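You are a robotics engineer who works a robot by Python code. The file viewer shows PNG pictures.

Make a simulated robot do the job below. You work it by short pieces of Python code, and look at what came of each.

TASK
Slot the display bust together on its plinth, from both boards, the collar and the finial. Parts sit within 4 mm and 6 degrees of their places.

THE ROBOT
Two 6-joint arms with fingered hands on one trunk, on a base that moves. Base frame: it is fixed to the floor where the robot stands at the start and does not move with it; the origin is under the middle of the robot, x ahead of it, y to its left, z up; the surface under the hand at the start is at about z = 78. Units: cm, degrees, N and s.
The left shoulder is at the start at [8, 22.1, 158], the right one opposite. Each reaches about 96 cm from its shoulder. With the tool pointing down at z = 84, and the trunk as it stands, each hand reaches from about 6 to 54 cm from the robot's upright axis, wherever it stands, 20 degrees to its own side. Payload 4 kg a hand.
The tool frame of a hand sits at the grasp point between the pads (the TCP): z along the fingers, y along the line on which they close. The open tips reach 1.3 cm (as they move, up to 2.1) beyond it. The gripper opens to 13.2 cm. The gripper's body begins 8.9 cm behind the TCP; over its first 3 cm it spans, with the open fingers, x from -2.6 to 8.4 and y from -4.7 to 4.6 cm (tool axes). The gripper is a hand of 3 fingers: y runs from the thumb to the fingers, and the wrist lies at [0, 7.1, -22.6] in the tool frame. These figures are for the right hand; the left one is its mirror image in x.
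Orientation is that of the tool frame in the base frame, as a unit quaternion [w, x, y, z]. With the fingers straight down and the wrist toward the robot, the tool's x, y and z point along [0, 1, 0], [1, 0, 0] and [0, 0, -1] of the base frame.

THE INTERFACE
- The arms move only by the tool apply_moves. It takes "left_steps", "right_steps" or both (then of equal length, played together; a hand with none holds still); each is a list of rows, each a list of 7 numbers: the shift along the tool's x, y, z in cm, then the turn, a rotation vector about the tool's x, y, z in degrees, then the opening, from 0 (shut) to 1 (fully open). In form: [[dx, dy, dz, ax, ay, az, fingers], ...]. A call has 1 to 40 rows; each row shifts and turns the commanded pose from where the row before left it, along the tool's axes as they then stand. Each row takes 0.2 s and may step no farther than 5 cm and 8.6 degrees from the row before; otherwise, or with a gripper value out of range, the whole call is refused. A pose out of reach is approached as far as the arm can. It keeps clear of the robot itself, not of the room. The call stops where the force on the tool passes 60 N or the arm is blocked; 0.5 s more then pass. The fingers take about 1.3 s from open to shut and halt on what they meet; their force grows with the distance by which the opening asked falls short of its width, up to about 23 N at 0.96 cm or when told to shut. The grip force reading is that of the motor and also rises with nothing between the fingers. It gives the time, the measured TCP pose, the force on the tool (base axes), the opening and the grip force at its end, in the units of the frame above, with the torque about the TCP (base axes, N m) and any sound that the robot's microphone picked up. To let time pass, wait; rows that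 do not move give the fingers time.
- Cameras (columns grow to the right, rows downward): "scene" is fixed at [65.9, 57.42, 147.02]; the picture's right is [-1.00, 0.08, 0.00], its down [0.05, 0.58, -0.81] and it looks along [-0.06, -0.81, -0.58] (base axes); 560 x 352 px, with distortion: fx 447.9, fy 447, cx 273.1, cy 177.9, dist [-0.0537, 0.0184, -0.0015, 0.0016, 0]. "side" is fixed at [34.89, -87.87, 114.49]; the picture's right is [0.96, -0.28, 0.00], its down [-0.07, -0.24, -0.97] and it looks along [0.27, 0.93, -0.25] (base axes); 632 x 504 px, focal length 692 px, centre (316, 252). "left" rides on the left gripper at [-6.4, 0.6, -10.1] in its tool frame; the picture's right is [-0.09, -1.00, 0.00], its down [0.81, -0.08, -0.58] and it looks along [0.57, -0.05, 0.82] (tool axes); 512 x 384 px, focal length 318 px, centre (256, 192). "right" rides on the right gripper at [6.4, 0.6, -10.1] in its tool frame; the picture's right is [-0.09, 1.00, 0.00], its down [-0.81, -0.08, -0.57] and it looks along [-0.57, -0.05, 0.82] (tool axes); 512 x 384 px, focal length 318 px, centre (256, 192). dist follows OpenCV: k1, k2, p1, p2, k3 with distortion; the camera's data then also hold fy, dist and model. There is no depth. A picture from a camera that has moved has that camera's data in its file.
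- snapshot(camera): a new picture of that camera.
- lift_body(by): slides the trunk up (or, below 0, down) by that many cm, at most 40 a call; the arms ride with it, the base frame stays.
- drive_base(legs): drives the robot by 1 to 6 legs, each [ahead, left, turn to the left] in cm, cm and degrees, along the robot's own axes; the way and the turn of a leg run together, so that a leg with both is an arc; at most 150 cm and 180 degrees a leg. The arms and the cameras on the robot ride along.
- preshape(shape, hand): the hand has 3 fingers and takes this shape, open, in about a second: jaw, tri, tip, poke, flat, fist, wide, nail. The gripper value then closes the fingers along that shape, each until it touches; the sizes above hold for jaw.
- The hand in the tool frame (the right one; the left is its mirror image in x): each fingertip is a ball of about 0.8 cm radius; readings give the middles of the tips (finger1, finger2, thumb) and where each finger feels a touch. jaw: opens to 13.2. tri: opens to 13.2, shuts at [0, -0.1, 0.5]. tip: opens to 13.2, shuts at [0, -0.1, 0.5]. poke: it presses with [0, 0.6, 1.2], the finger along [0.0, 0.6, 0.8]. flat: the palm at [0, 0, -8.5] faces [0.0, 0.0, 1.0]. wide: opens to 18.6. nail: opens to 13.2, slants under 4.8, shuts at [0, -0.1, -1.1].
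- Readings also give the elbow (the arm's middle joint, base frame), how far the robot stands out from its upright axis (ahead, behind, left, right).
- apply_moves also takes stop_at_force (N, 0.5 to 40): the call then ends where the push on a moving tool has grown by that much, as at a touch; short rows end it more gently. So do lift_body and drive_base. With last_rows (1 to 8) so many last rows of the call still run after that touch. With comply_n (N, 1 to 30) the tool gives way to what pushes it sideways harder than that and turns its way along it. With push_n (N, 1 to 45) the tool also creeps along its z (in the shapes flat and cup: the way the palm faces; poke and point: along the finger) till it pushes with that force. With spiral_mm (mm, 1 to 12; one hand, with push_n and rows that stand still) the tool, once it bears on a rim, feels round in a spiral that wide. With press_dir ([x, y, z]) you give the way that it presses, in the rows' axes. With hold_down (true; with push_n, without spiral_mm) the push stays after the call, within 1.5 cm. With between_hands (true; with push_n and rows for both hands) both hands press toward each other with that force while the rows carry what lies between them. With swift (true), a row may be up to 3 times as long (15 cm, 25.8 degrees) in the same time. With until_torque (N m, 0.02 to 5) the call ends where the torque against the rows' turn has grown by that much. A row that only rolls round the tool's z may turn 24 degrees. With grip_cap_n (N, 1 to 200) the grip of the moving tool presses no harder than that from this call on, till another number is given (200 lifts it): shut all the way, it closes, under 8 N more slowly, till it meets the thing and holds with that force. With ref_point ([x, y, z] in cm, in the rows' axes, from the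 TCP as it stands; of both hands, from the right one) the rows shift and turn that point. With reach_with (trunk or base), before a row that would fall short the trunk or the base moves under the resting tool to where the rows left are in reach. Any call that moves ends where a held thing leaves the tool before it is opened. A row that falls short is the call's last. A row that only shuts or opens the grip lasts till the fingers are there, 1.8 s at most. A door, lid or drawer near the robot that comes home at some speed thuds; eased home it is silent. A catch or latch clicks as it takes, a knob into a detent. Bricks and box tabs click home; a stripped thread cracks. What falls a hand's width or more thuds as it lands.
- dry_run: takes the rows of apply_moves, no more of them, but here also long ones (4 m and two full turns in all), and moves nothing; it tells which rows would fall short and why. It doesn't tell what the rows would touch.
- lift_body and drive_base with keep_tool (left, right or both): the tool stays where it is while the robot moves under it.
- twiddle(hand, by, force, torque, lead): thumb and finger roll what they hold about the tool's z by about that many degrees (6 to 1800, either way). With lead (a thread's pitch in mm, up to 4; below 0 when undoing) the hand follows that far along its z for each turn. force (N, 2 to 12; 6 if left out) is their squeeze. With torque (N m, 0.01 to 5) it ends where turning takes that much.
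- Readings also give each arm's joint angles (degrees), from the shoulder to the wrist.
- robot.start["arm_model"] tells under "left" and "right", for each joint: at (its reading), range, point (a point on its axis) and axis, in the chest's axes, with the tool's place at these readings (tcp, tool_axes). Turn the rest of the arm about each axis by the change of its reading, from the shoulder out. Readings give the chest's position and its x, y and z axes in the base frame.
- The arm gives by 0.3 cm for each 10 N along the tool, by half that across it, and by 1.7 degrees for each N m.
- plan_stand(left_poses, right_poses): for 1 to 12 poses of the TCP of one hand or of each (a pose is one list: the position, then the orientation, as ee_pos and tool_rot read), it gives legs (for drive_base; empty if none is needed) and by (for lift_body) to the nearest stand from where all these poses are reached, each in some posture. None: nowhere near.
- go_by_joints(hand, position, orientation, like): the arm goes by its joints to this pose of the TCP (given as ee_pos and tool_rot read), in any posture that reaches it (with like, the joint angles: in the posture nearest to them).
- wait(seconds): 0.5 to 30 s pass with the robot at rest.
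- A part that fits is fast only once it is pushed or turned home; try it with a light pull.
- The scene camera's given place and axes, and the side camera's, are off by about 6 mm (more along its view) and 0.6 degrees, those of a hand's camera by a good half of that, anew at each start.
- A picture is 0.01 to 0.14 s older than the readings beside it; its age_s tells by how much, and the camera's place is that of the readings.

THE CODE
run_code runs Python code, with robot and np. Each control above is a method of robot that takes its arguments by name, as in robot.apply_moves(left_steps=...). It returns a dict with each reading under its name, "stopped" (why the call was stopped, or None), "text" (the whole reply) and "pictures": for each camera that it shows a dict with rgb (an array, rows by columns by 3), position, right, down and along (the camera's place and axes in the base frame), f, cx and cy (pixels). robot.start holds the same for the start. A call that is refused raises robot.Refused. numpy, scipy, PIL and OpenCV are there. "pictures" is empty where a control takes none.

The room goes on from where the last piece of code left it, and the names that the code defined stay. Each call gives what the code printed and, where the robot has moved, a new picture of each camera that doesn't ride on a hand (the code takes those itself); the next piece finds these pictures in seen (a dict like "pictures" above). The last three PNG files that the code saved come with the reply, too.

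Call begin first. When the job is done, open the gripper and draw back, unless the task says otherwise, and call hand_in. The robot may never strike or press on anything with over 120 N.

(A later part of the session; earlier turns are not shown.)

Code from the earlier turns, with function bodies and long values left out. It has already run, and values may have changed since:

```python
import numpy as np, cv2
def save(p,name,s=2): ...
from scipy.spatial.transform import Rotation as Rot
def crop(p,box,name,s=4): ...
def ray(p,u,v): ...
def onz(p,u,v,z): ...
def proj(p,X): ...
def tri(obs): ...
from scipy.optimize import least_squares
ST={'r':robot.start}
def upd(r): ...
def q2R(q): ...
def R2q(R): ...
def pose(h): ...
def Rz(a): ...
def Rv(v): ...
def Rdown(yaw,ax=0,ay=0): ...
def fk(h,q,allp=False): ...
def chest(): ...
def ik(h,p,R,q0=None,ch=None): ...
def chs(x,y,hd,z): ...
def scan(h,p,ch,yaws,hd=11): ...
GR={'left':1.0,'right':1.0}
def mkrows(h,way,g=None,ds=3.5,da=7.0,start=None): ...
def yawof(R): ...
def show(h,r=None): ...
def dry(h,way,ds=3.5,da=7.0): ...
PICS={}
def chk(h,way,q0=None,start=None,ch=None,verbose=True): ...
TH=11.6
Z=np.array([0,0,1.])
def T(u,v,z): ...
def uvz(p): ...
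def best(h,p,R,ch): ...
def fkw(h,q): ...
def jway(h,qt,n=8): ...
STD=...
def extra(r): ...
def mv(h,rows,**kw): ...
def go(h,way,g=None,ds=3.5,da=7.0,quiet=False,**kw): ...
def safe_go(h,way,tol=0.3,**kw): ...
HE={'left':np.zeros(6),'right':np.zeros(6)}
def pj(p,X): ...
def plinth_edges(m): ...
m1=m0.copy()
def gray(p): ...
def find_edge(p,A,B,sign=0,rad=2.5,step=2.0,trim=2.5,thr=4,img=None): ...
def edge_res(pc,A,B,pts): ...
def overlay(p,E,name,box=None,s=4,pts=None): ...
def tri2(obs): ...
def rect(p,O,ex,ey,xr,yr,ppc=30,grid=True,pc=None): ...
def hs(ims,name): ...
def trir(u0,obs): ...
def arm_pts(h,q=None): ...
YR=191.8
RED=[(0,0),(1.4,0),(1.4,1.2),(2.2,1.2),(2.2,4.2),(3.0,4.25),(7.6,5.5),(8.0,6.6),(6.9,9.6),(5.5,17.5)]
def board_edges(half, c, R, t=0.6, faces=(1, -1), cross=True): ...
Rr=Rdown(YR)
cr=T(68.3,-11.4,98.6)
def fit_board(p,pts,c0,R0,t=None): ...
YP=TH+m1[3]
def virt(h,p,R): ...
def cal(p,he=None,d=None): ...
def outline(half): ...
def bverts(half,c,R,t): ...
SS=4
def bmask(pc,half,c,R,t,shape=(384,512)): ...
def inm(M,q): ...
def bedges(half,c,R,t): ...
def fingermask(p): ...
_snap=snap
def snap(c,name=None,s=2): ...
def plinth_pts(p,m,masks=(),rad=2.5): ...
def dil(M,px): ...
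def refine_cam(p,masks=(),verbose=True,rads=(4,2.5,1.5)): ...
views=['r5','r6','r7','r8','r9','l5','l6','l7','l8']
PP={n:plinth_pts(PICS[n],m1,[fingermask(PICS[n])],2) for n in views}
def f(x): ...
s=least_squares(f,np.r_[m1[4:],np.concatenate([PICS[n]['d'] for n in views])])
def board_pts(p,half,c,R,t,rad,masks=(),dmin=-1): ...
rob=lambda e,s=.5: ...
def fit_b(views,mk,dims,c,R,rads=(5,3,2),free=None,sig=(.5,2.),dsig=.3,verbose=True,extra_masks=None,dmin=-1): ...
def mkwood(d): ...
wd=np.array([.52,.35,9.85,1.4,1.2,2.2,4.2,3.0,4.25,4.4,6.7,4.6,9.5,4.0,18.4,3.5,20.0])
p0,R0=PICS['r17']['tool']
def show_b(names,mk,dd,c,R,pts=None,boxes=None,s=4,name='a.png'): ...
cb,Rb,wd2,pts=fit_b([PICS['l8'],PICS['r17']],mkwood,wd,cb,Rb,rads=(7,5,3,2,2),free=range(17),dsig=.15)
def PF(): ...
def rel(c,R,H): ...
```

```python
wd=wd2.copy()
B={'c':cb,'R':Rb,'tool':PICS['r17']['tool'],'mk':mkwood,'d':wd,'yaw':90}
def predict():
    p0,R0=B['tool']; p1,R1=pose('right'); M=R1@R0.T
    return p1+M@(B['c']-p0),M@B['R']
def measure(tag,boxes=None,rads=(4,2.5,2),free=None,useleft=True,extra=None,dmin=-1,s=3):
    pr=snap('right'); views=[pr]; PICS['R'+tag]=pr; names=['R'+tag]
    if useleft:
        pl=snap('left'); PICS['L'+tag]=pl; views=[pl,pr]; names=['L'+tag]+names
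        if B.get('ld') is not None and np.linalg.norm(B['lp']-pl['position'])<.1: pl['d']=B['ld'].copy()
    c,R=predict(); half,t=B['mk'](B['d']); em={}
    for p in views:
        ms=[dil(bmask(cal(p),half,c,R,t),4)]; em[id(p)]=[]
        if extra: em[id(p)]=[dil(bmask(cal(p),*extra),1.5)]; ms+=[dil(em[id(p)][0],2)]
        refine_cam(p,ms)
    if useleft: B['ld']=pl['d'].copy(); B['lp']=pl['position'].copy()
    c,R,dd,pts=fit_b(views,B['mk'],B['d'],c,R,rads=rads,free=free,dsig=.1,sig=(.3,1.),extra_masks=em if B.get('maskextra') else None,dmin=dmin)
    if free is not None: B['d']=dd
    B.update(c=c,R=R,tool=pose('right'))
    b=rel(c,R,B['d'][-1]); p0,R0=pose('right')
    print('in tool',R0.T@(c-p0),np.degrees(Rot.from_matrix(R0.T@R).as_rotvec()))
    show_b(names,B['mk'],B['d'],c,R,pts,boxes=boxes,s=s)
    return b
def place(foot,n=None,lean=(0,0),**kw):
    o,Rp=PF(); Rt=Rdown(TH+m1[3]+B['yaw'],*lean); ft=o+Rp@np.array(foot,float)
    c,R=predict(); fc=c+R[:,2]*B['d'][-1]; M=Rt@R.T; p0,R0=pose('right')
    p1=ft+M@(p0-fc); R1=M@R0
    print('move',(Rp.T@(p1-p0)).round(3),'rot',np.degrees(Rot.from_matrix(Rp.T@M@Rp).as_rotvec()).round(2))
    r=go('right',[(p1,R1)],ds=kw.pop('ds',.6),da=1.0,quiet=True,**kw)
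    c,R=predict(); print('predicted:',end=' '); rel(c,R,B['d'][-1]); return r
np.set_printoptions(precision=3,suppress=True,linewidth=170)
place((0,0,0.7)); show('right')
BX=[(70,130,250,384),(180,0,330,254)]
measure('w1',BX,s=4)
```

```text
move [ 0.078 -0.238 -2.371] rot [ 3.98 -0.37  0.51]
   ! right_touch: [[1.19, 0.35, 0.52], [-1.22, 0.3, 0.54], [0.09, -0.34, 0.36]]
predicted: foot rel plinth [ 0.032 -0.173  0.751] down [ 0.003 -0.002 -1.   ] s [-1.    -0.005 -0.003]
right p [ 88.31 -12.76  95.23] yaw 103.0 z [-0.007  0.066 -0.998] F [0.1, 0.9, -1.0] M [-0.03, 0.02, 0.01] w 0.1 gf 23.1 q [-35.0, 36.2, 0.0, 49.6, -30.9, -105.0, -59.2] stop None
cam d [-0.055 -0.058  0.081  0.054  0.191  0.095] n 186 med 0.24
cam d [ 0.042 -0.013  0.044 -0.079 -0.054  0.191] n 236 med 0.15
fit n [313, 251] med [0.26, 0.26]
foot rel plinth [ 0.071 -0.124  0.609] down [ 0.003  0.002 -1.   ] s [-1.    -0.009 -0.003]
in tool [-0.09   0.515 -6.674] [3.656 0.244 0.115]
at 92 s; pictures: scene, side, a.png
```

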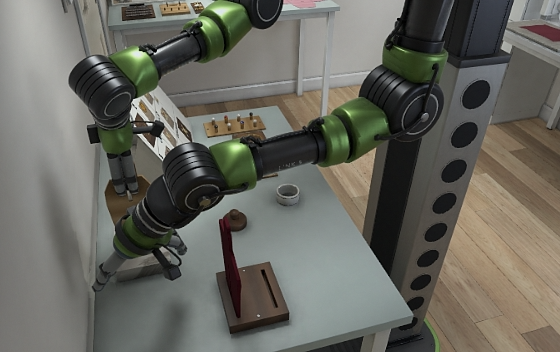

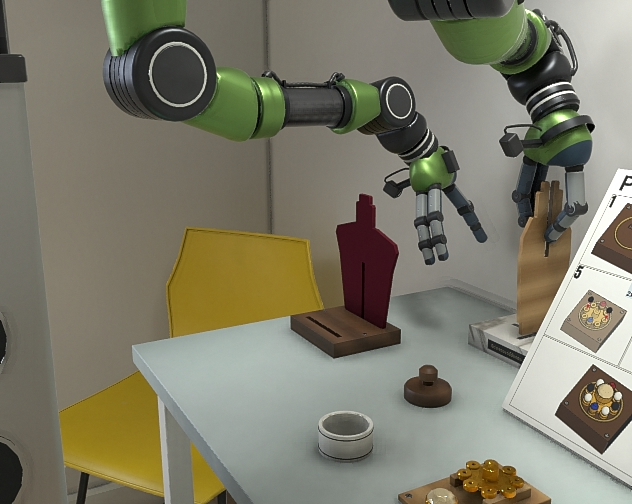

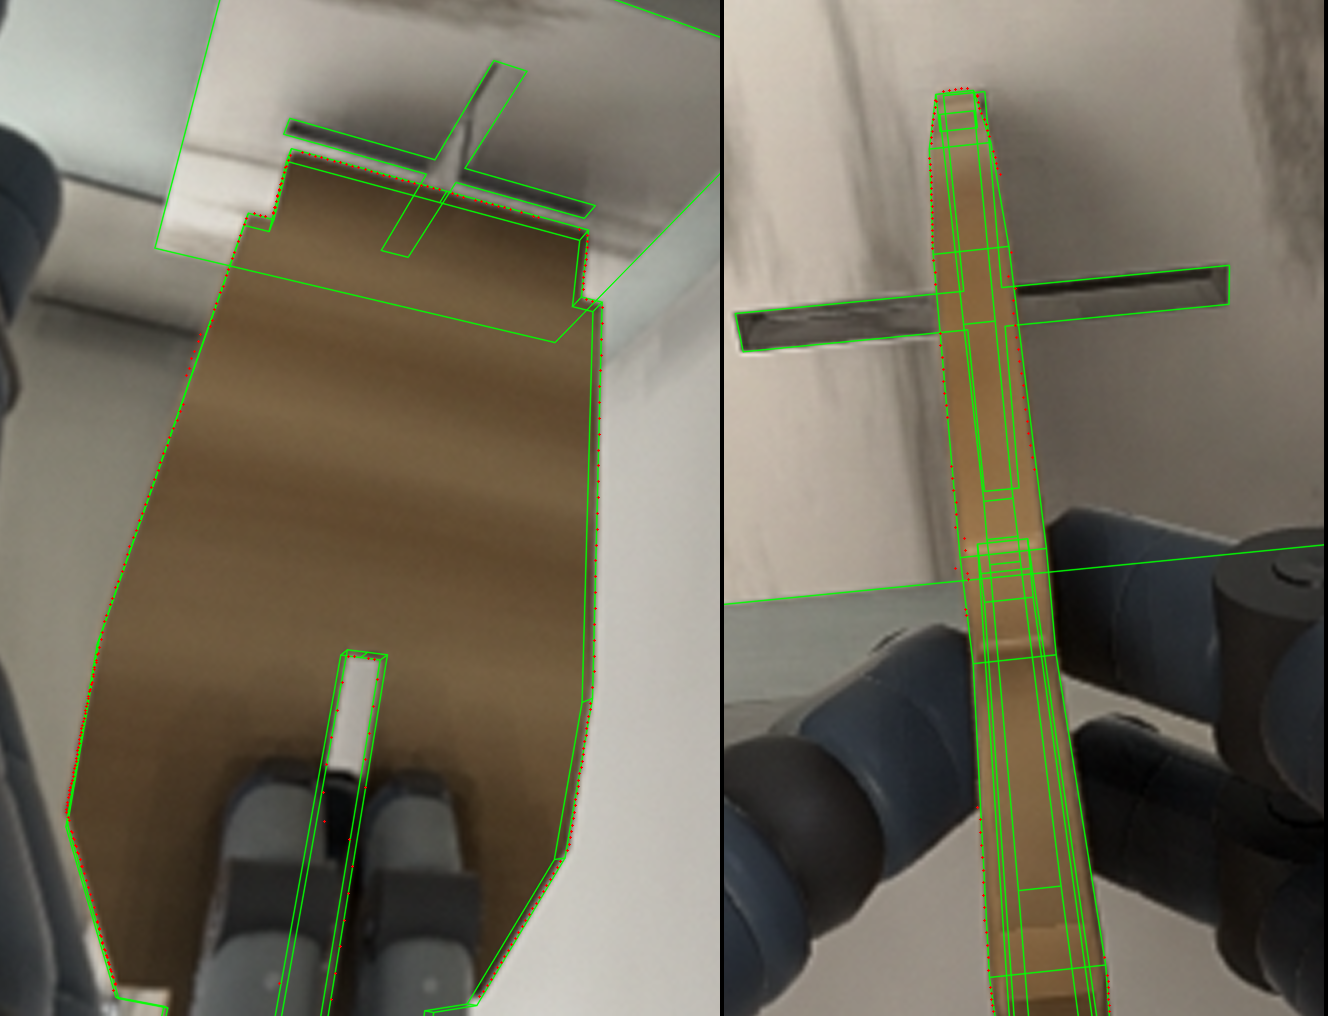

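```python
_extra=extra
def extra(r):
    for l in r['text'].split('\n'):
        if l.strip() and not any(k in l.split(':')[0]+':' for k in STD+('_touch','left_mean')): print('   !',l[:400])
for i in range(3): place((0,0,0.45))
measure('w2',BX,s=4,free=range(17))
print(B['d'])
```

```text
move [-0.029  0.149 -0.158] rot [-0.1   0.18 -0.54]
predicted: foot rel plinth [-0.096  0.14   0.339] down [ 0.003 -0.    -1.   ] s [-1.    -0.001 -0.003]
move [ 0.132 -0.142  0.112] rot [ 0.01  0.15 -0.08]
predicted: foot rel plinth [ 0.025 -0.009  0.449] down [ 0.003 -0.    -1.   ] s [-1.    -0.001 -0.003]
move [0.011 0.007 0.002] rot [ 0.01  0.15 -0.08]
predicted: foot rel plinth [-0.049  0.114  0.648] down [-0.008  0.001 -1.   ] s [-1.     0.008  0.008]
cam d [-0.065 -0.084  0.083  0.094  0.168  0.097] n 173 med 0.2
cam d [ 0.071  0.063  0.109 -0.021 -0.055  0.209] n 240 med 0.15
fit n [307, 165] med [0.15, 0.2]
foot rel plinth [-0.004  0.03   0.669] down [-0.007  0.003 -1.   ] s [-1.     0.001  0.007]
in tool [-0.122  0.38  -6.601] [ 3.523  0.219 -0.318]
[ 0.574  0.389  9.911  1.304  1.065  2.201  4.266  2.963  4.393  4.343  6.842  4.559  9.698  3.974 18.382  3.464 20.118]
at 94 s; pictures: scene, side, a.png
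```

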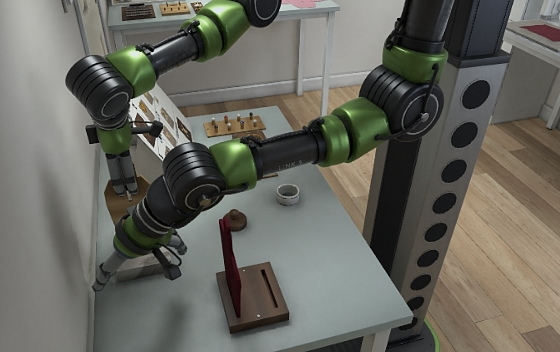

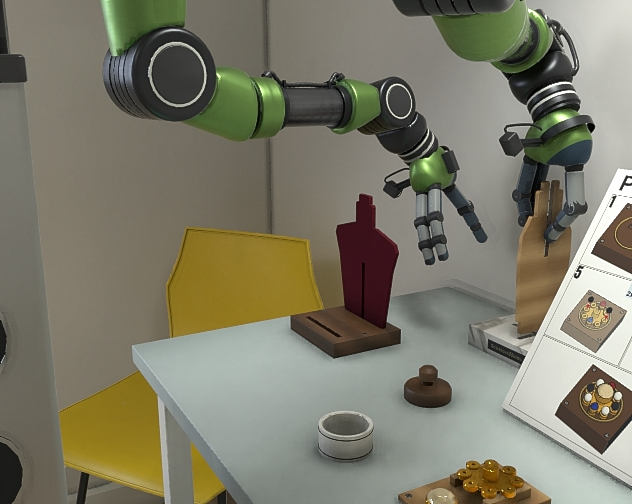

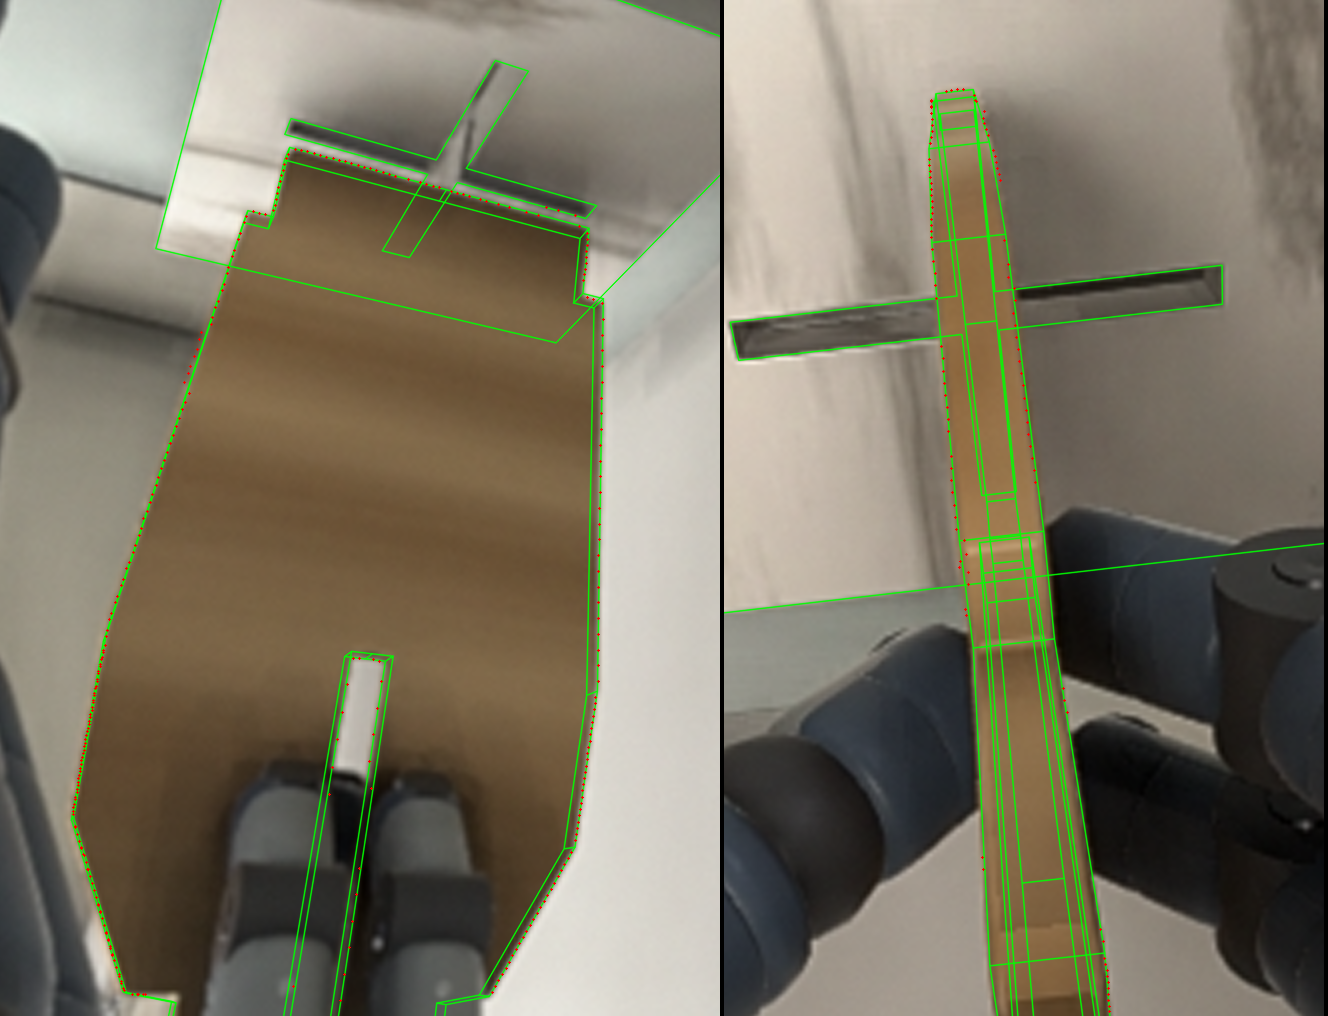

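```python
def shift(d,n=1,rot=(0,0,0),about=None,h='right',**kw):
    # d in plinth axes, rot (deg, plinth axes) about a world point
    o,Rp=PF(); p0,R0=pose(h); M=Rp@Rv(rot)@Rp.T; a=p0 if about is None else about
    p1=a+M@(p0-a)+Rp@np.array(d,float)
    L=np.linalg.norm(p1-p0)
    rows=mkrows(h,[(p1,M@R0)],None,max(L/n,1e-3)*1.0001,max(np.linalg.norm(rot)/n,1e-3)*1.0001)
    r=mv(h,rows,**kw); p2,R2=pose(h)
    print('moved',(Rp.T@(p2-p0)).round(2),'F',(Rp.T@r[h+'_ft_force']).round(1),'M',(Rp.T@r[h+'_moment']).round(2),'stop',r['stopped']); return r
shift((0,0,-.45),3,stop_at_force=3)
measure('w3',BX,s=4)
```

```text
moved [-0.02 -0.21 -0.5 ] F [ 0.3  0.4 -0.6] M [0.04 0.01 0.  ] stop None
cam d [-0.072 -0.059  0.063 -0.011  0.148  0.099] n 130 med 0.25
cam d [-0.002  0.054 -0.084 -0.027 -0.002  0.172] n 237 med 0.16
fit n [302, 255] med [0.21, 0.47]
foot rel plinth [-0.017 -0.031  0.241] down [-0.008  0.005 -1.   ] s [-1.     0.002  0.008]
in tool [-0.14   0.494 -6.665] [ 3.403  0.266 -0.262]
at 95 s; pictures: scene, side, a.png
```

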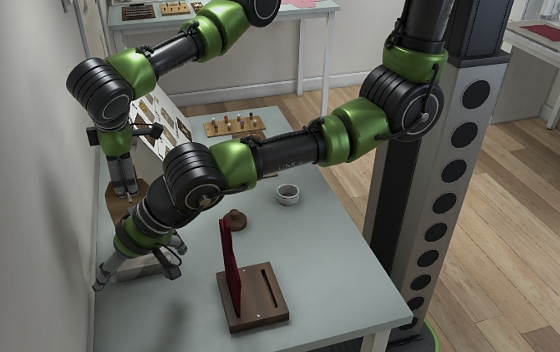

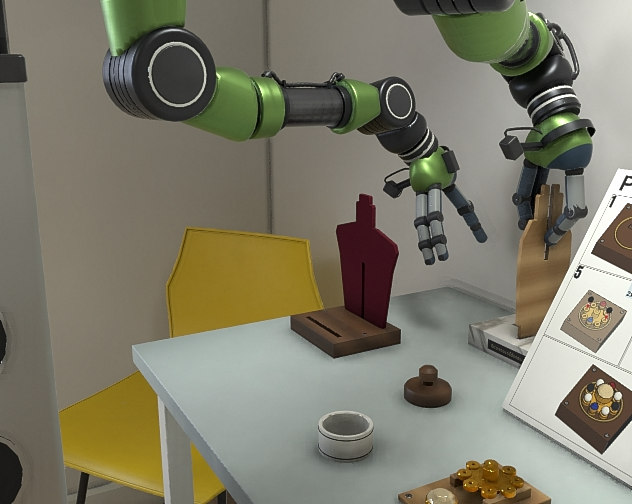

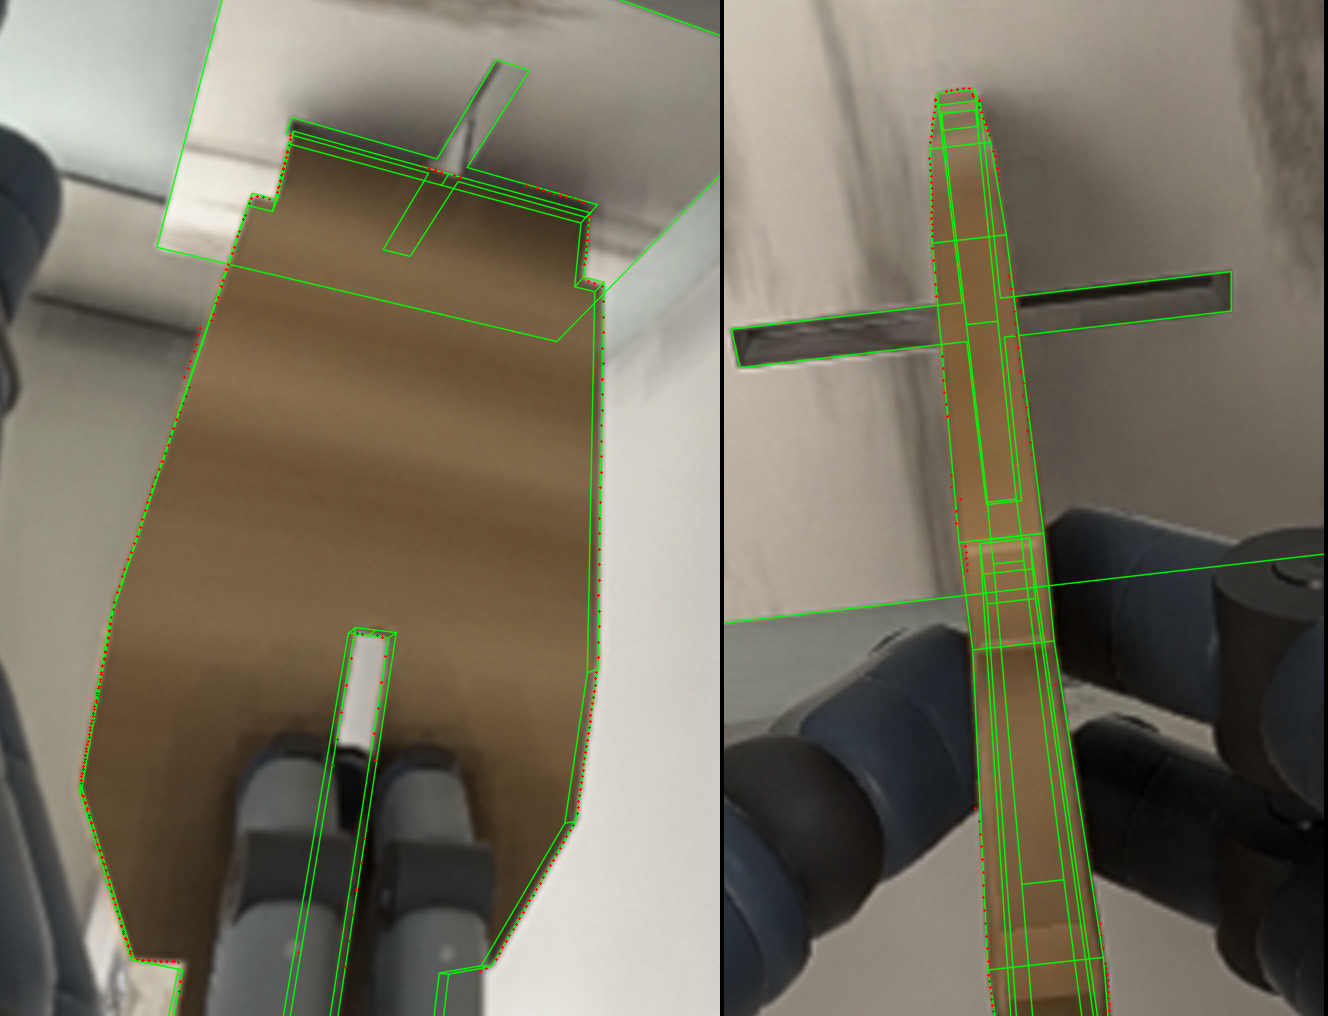

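```python
shift((0,0.01,-1.0),10,stop_at_force=3)
measure('w4',BX,s=4)
```

```text
moved [ 0.03 -0.03 -1.02] F [ 0.3  0.3 -0.4] M [ 0.03 -0.01  0.02] stop None
cam d [-0.078 -0.058  0.067 -0.018  0.154  0.118] n 117 med 0.21
cam d [-0.032  0.05  -0.029 -0.043 -0.009  0.186] n 242 med 0.16
fit n [283, 268] med [0.24, 0.42]
foot rel plinth [ 0.008  0.002 -0.724] down [-0.009  0.009 -1.   ] s [-1.     0.003  0.009]
in tool [-0.158  0.477 -6.72 ] [ 3.18   0.314 -0.175]
at 97 s; pictures: scene, side, a.png
```

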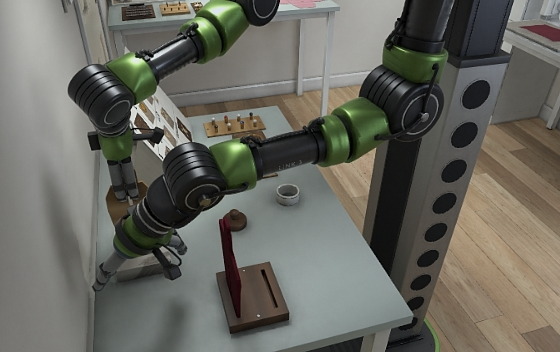

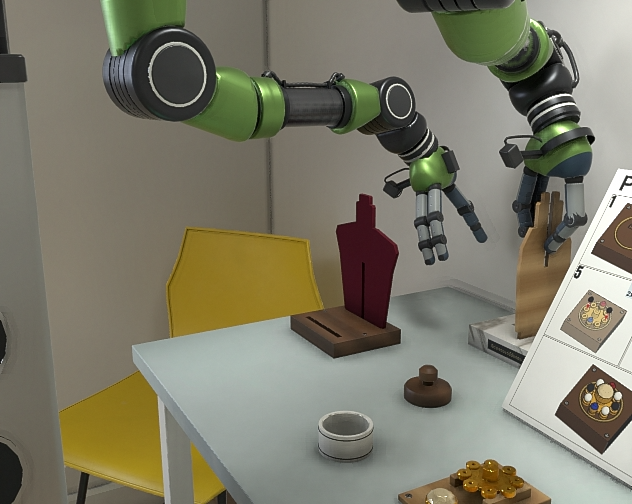

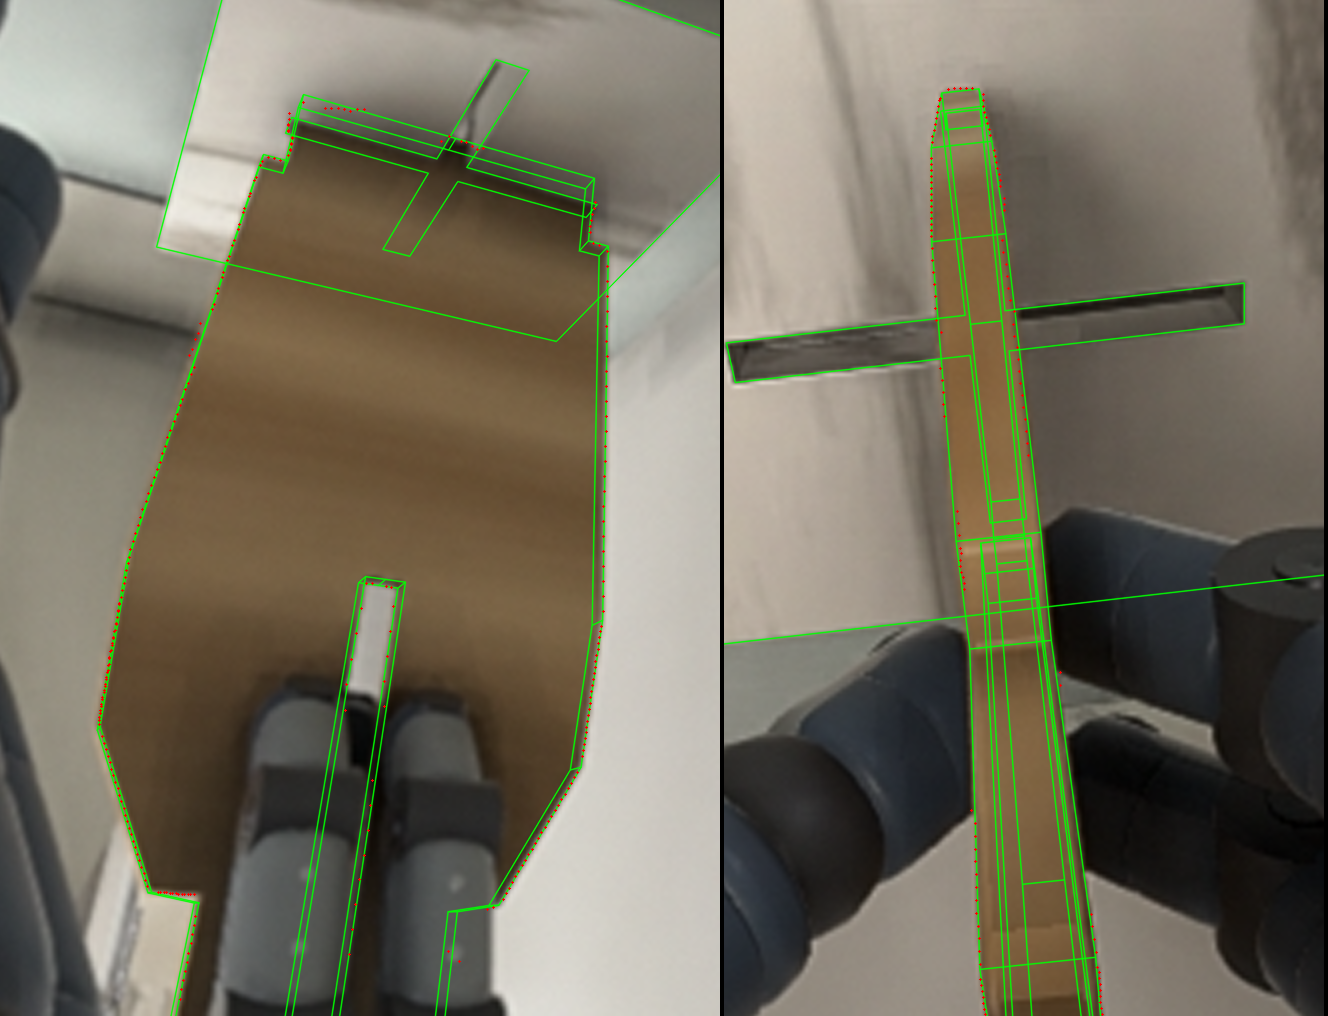

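```python
o,Rp=PF()
shift((0,0,-.3),3,rot=(-.4,-.45,0),about=o-Z*.7,stop_at_force=3)
shift((0,0,-1.2),12,stop_at_force=4)
r=upd(robot.wait(seconds=.6)); extra(r)
measure('w5',BX,s=4)
```

```text
moved [-0.08  0.21 -0.4 ] F [ 0.1  1.2 -1.4] M [-0.01 -0.03  0.02] stop None
   ! stopped in row 10 (right hand): the force on the tool changed by as much as was asked; the commanded pose now lies on the row's line, as far along as the tool got
moved [ 0.01  0.01 -0.5 ] F [-1.2  0.4  0.9] M [ 0.03 -0.02  0.03] stop stopped in row 10 (right hand): the force on the tool changed by as much as was asked; the commanded pose now lies on the row's line, as far along as the tool got
   ! right_mean force: [-0.91, 0.23, 1.22]
cam d [-0.077 -0.043  0.074 -0.018  0.153  0.109] n 107 med 0.23
cam d [-0.08   0.047 -0.063 -0.037  0.034  0.156] n 245 med 0.17
fit n [255, 263] med [0.22, 0.45]
foot rel plinth [-0.006  0.031 -1.671] down [-0.007  0.004 -1.   ] s [-1.     0.001  0.007]
in tool [-0.26   0.369 -6.679] [ 3.295  0.698 -0.298]
at 101 s; pictures: scene, side, a.png
```

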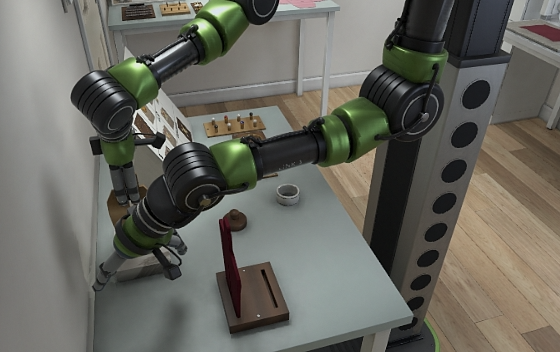

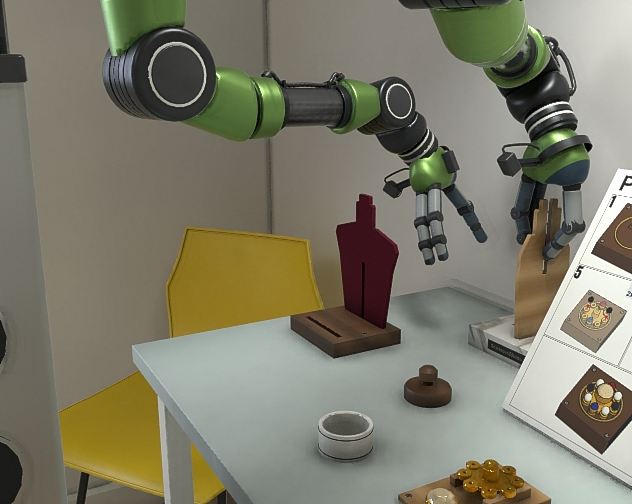

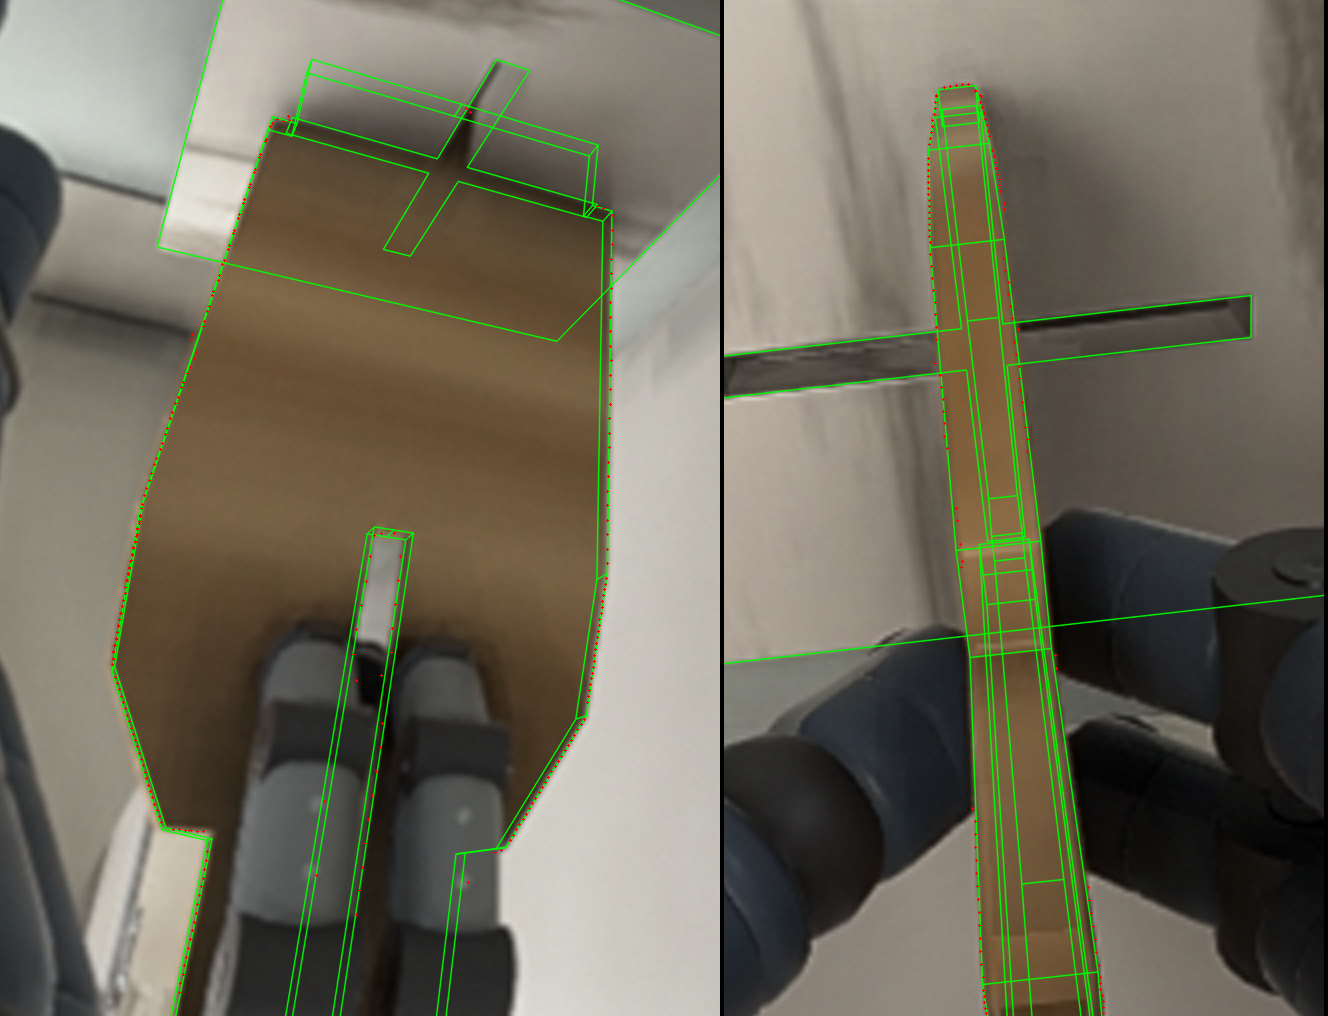

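```python
r=mv('right',[[0,0,0,0,0,0,g] for g in (.04,.08,.12,.18,.24,.3,.3)]); GR['right']=.3
show('right')
measure('w6',BX,s=4)
p0,R0=pose('right')
safe_go('right',[(p0+Z*9.5,R0)],ds=1.0,stop_at_force=4)
snap('right','r18');
```

```text
! right_mean force: [-0.08, -0.01, 0.34]
right p [ 88.3  -12.62  92.88] yaw 102.0 z [-0.006  0.062 -0.998] F [-0.5, -0.8, 0.1] M [0.01, 0.01, -0.02] w 3.9 gf 0.0 q [-35.0, 38.5, 0.0, 41.4, -30.0, -100.6, -55.4] stop None
cam d [-0.075 -0.049  0.076 -0.017  0.155  0.108] n 109 med 0.22
cam d [ 0.006  0.032 -0.018 -0.04  -0.021  0.115] n 248 med 0.17
fit n [241, 321] med [0.26, 0.43]
foot rel plinth [ 0.01   0.022 -1.676] down [-0.002  0.001 -1.   ] s [-1.     0.002  0.002]
in tool [-0.095  0.51  -6.637] [ 3.474  0.466 -0.271]
   ! right hand out of reach, approached as far as the arm can: row 10 (row 10: joint 5 at its end (1 is at the shoulder); short by 0.5 cm and 0.0 degrees)
right p [ 88.41 -12.66 101.93] yaw 102.0 z [-0.006  0.062 -0.998] F [0.3, 0.0, 0.7] M [-0.06, 0.0, -0.01] w 3.9 gf 0.1 q [-35.0, 35.6, 0.0, 61.7, -32.9, -115.6, -64.9] stop None
   err [ 0.11 -0.04 -0.45] [0. 0. 0.]
at 108 s; pictures: scene, side, a.png, r18.png
```

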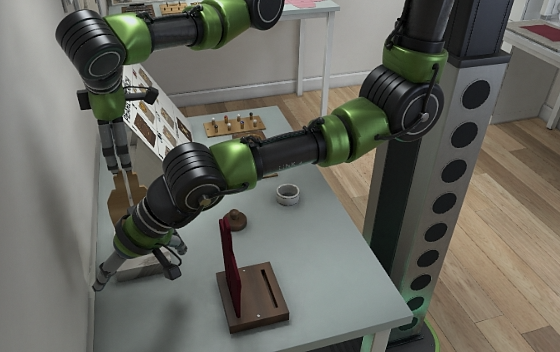

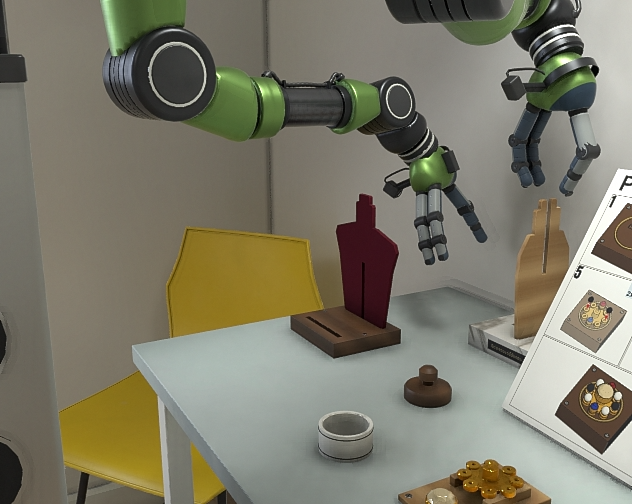

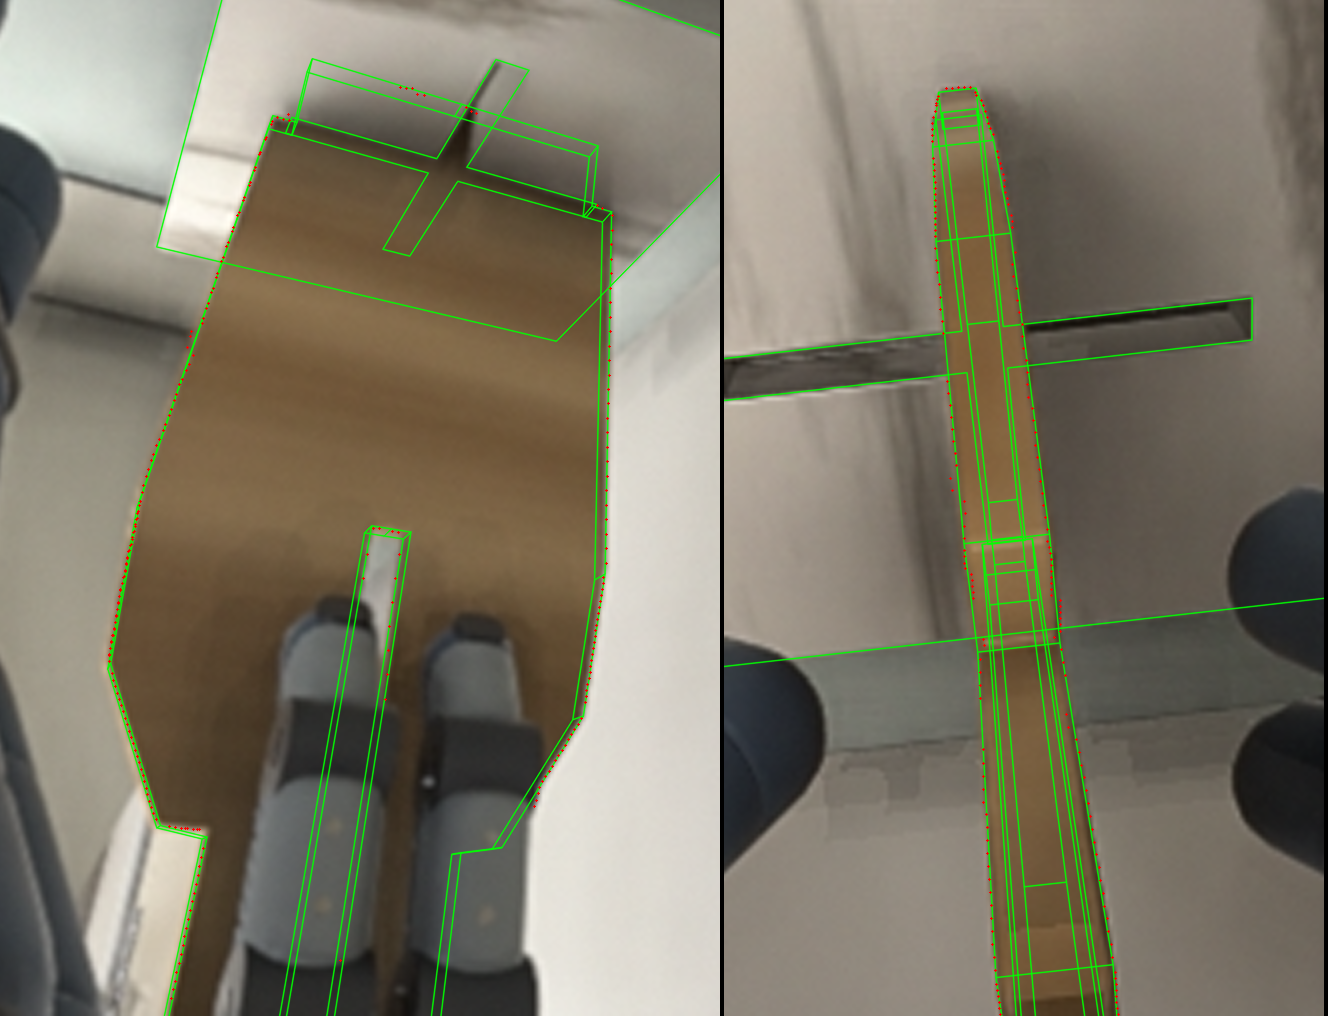

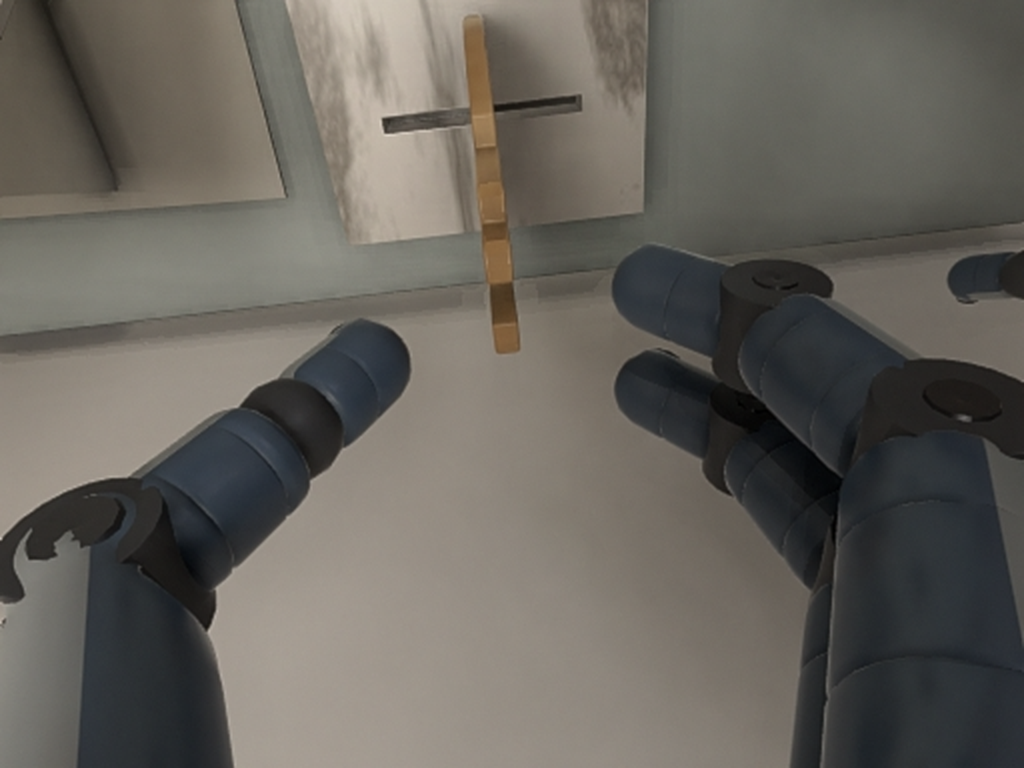

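```python
WB={'c':B['c'].copy(),'R':B['R'].copy(),'d':B['d'].copy()}
p0,R0=pose('right')
way=[(p0,Rz(12)@R0),(p0+Z*3,Rdown(135)),(T(70,-38,110),Rdown(160)),(T(58,-50,108),Rdown(165))]
chk('right',way); safe_go('right',way,tol=.45)
for uv_,yaw,ay in [((74,-19,97),-120,25),((73,-20,98),-115,25),((72,-19,99),-118,30),((74,-18,100),-125,30)]:
    way=[(T(82,-12,106),Rdown(-135,0,15)),(T(*uv_),Rdown(yaw,0,ay))]
    w,q=chk('left',way,verbose=False); pc=virt('left',*way[-1])
    print(uv_,yaw,ay,round(w,1),q.round(0),arm_pts('left',q),uvz(pc['position']),pj(pc,np.array([T(84,-30,81),T(84,-30,99.5),T(84,-30,110)])).round(0).tolist())
```

```text
[ 88.41 -12.66 101.93] [ -35.   34.    0.   64.  -36. -110.  -76.] maxerr 0.0
   [ 88.41 -12.66 104.93] [ -37.   31.    0.   73.  -41. -103.  -97.] maxerr 0.0
   [ 76.211 -23.148 110.   ] [ -39.    6.    0.  119.  -39. -106. -127.] maxerr 0.0
   [ 66.869 -37.316 108.   ] [ -34.  -23.    0.  143.  -34.  -97. -131.] maxerr 0.0
right p [ 66.96 -37.52 107.83] yaw 165.4 z [ 0.005  0.004 -1.   ] F [0.2, 0.6, 0.2] M [-0.01, -0.01, 0.01] w 3.9 gf 0.2 q [-34.8, -23.5, 0.0, 143.2, -34.5, -95.8, -130.0] stop None
   err [ 0.091 -0.204 -0.17 ] [ 0.209 -0.273  0.368]
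(74, -19, 97) -120 25 0.0 [  -7.  -16.    0.  115.  -24.  -60. -110.] [array([ 28.112, -13.51 , 115.502]), array([ 62.174, -17.962, 117.452])] [ 66.01  -12.206 103.59 ] [[228.0, 120.0], [210.0, 307.0], [193.0, 494.0]]
(73, -20, 98) -115 25 0.0 [ -12.  -17.    0.  117.  -30.  -65. -102.] [array([ 27.585, -12.876, 115.614]), array([ 61.128, -19.997, 118.451])] [ 64.448 -13.929 104.59 ] [[230.0, 113.0], [213.0, 293.0], [197.0, 471.0]]
(72, -19, 99) -118 30 0.0 [  -7.  -21.    0.  121.  -23.  -57. -107.] [array([ 24.714, -13.17 , 116.249]), array([ 58.8  , -17.263, 118.543])] [ 63.366 -12.149 104.651] [[237.0, 96.0], [224.0, 268.0], [213.0, 417.0]]
(74, -18, 100) -125 30 0.0 [  -1.  -17.    0.  120.  -12.  -56. -122.] [array([ 26.92 , -14.256, 115.714]), array([ 61.111, -14.666, 119.544])] [ 66.265 -10.148 105.651] [[237.0, 85.0], [223.0, 254.0], [211.0, 402.0]]
at 112 s; pictures: scene, side
```

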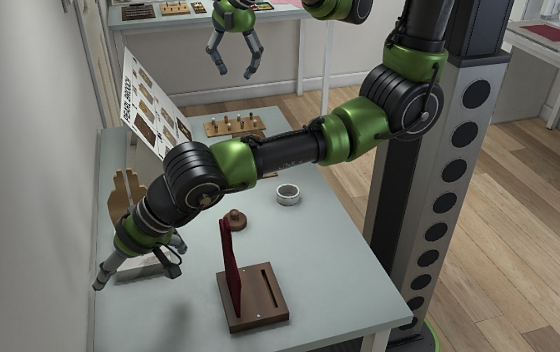

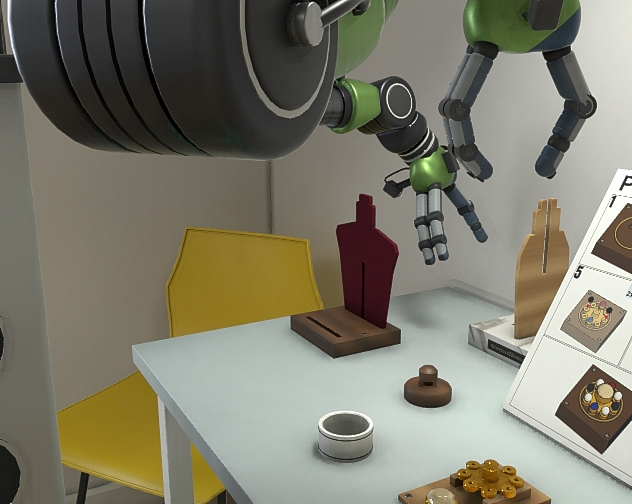

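```python
safe_go('left',[(T(82,-6,104),Rdown(-132,0,10)),(T(76,10,110),Rdown(-112)),(T(62,32,110),Rdown(-95))])
wayR=[(T(62,-30,107),Rdown(180)),(T(68.3,-7.5,104),Rdown(YR))]
full=wayR+[(T(68.3,-7.5,92),Rdown(YR)),(T(68.3,-7.5,116),Rdown(YR)),(T(84,-26,116),Rdown(YP+180)),(T(84,-26,92.5),Rdown(YP+180))]
chk('right',full)
safe_go('right',wayR,g=.25)
snap('right','r19')
overlay(PICS['r19'],board_edges(RED,cr,Rr),'a.png',box=(120,0,380,250),s=4);
```

```text
left p [ 54.29  44.08 109.78] yaw -95.0 z [ 0.004 -0.01  -1.   ] F [0.1, 0.3, 0.3] M [0.0, -0.02, 0.0] w 13.18 gf 0.1 q [58.1, 18.7, 0.0, 102.0, -9.5, -82.1, -166.6] stop None
   err [-0.009  0.267 -0.22 ] [-0.582 -0.204 -0.044]
   [ 66.766 -16.92  107.   ] [ -56.    1.    0.  119.  -37. -100. -126.] maxerr 0.0
   [ 68.413   6.387 104.   ] [ -62.   32.    0.   70.  -35.  -82. -119.] maxerr 0.0
   [68.413  6.387 92.   ] [ -62.   34.    0.   46.  -39.  -65. -106.] maxerr 0.0
   [ 68.413   6.387 116.   ] [ -62.   37.    0.   82.  -35.  -96. -129.] maxerr 0.0
   [ 87.512  -8.578 116.   ] [ -37.   31.    0.   92.  -22.  -90. -150.] maxerr 0.0
   [87.512 -8.578 92.5  ] [ -37.   25.    0.   62.  -27.  -57. -134.] maxerr 0.0
right p [ 68.5    6.45 104.18] yaw -168.1 z [-0.005 -0.003 -1.   ] F [0.3, -0.4, 0.1] M [0.02, 0.0, 0.02] w 3.24 gf 0.2 q [-62.5, 31.9, 0.0, 71.2, -34.7, -83.4, -119.8] stop None
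   err [0.087 0.063 0.18 ] [-0.195  0.306  0.057]
at 119 s; pictures: scene, side, r19.png, a.png
```

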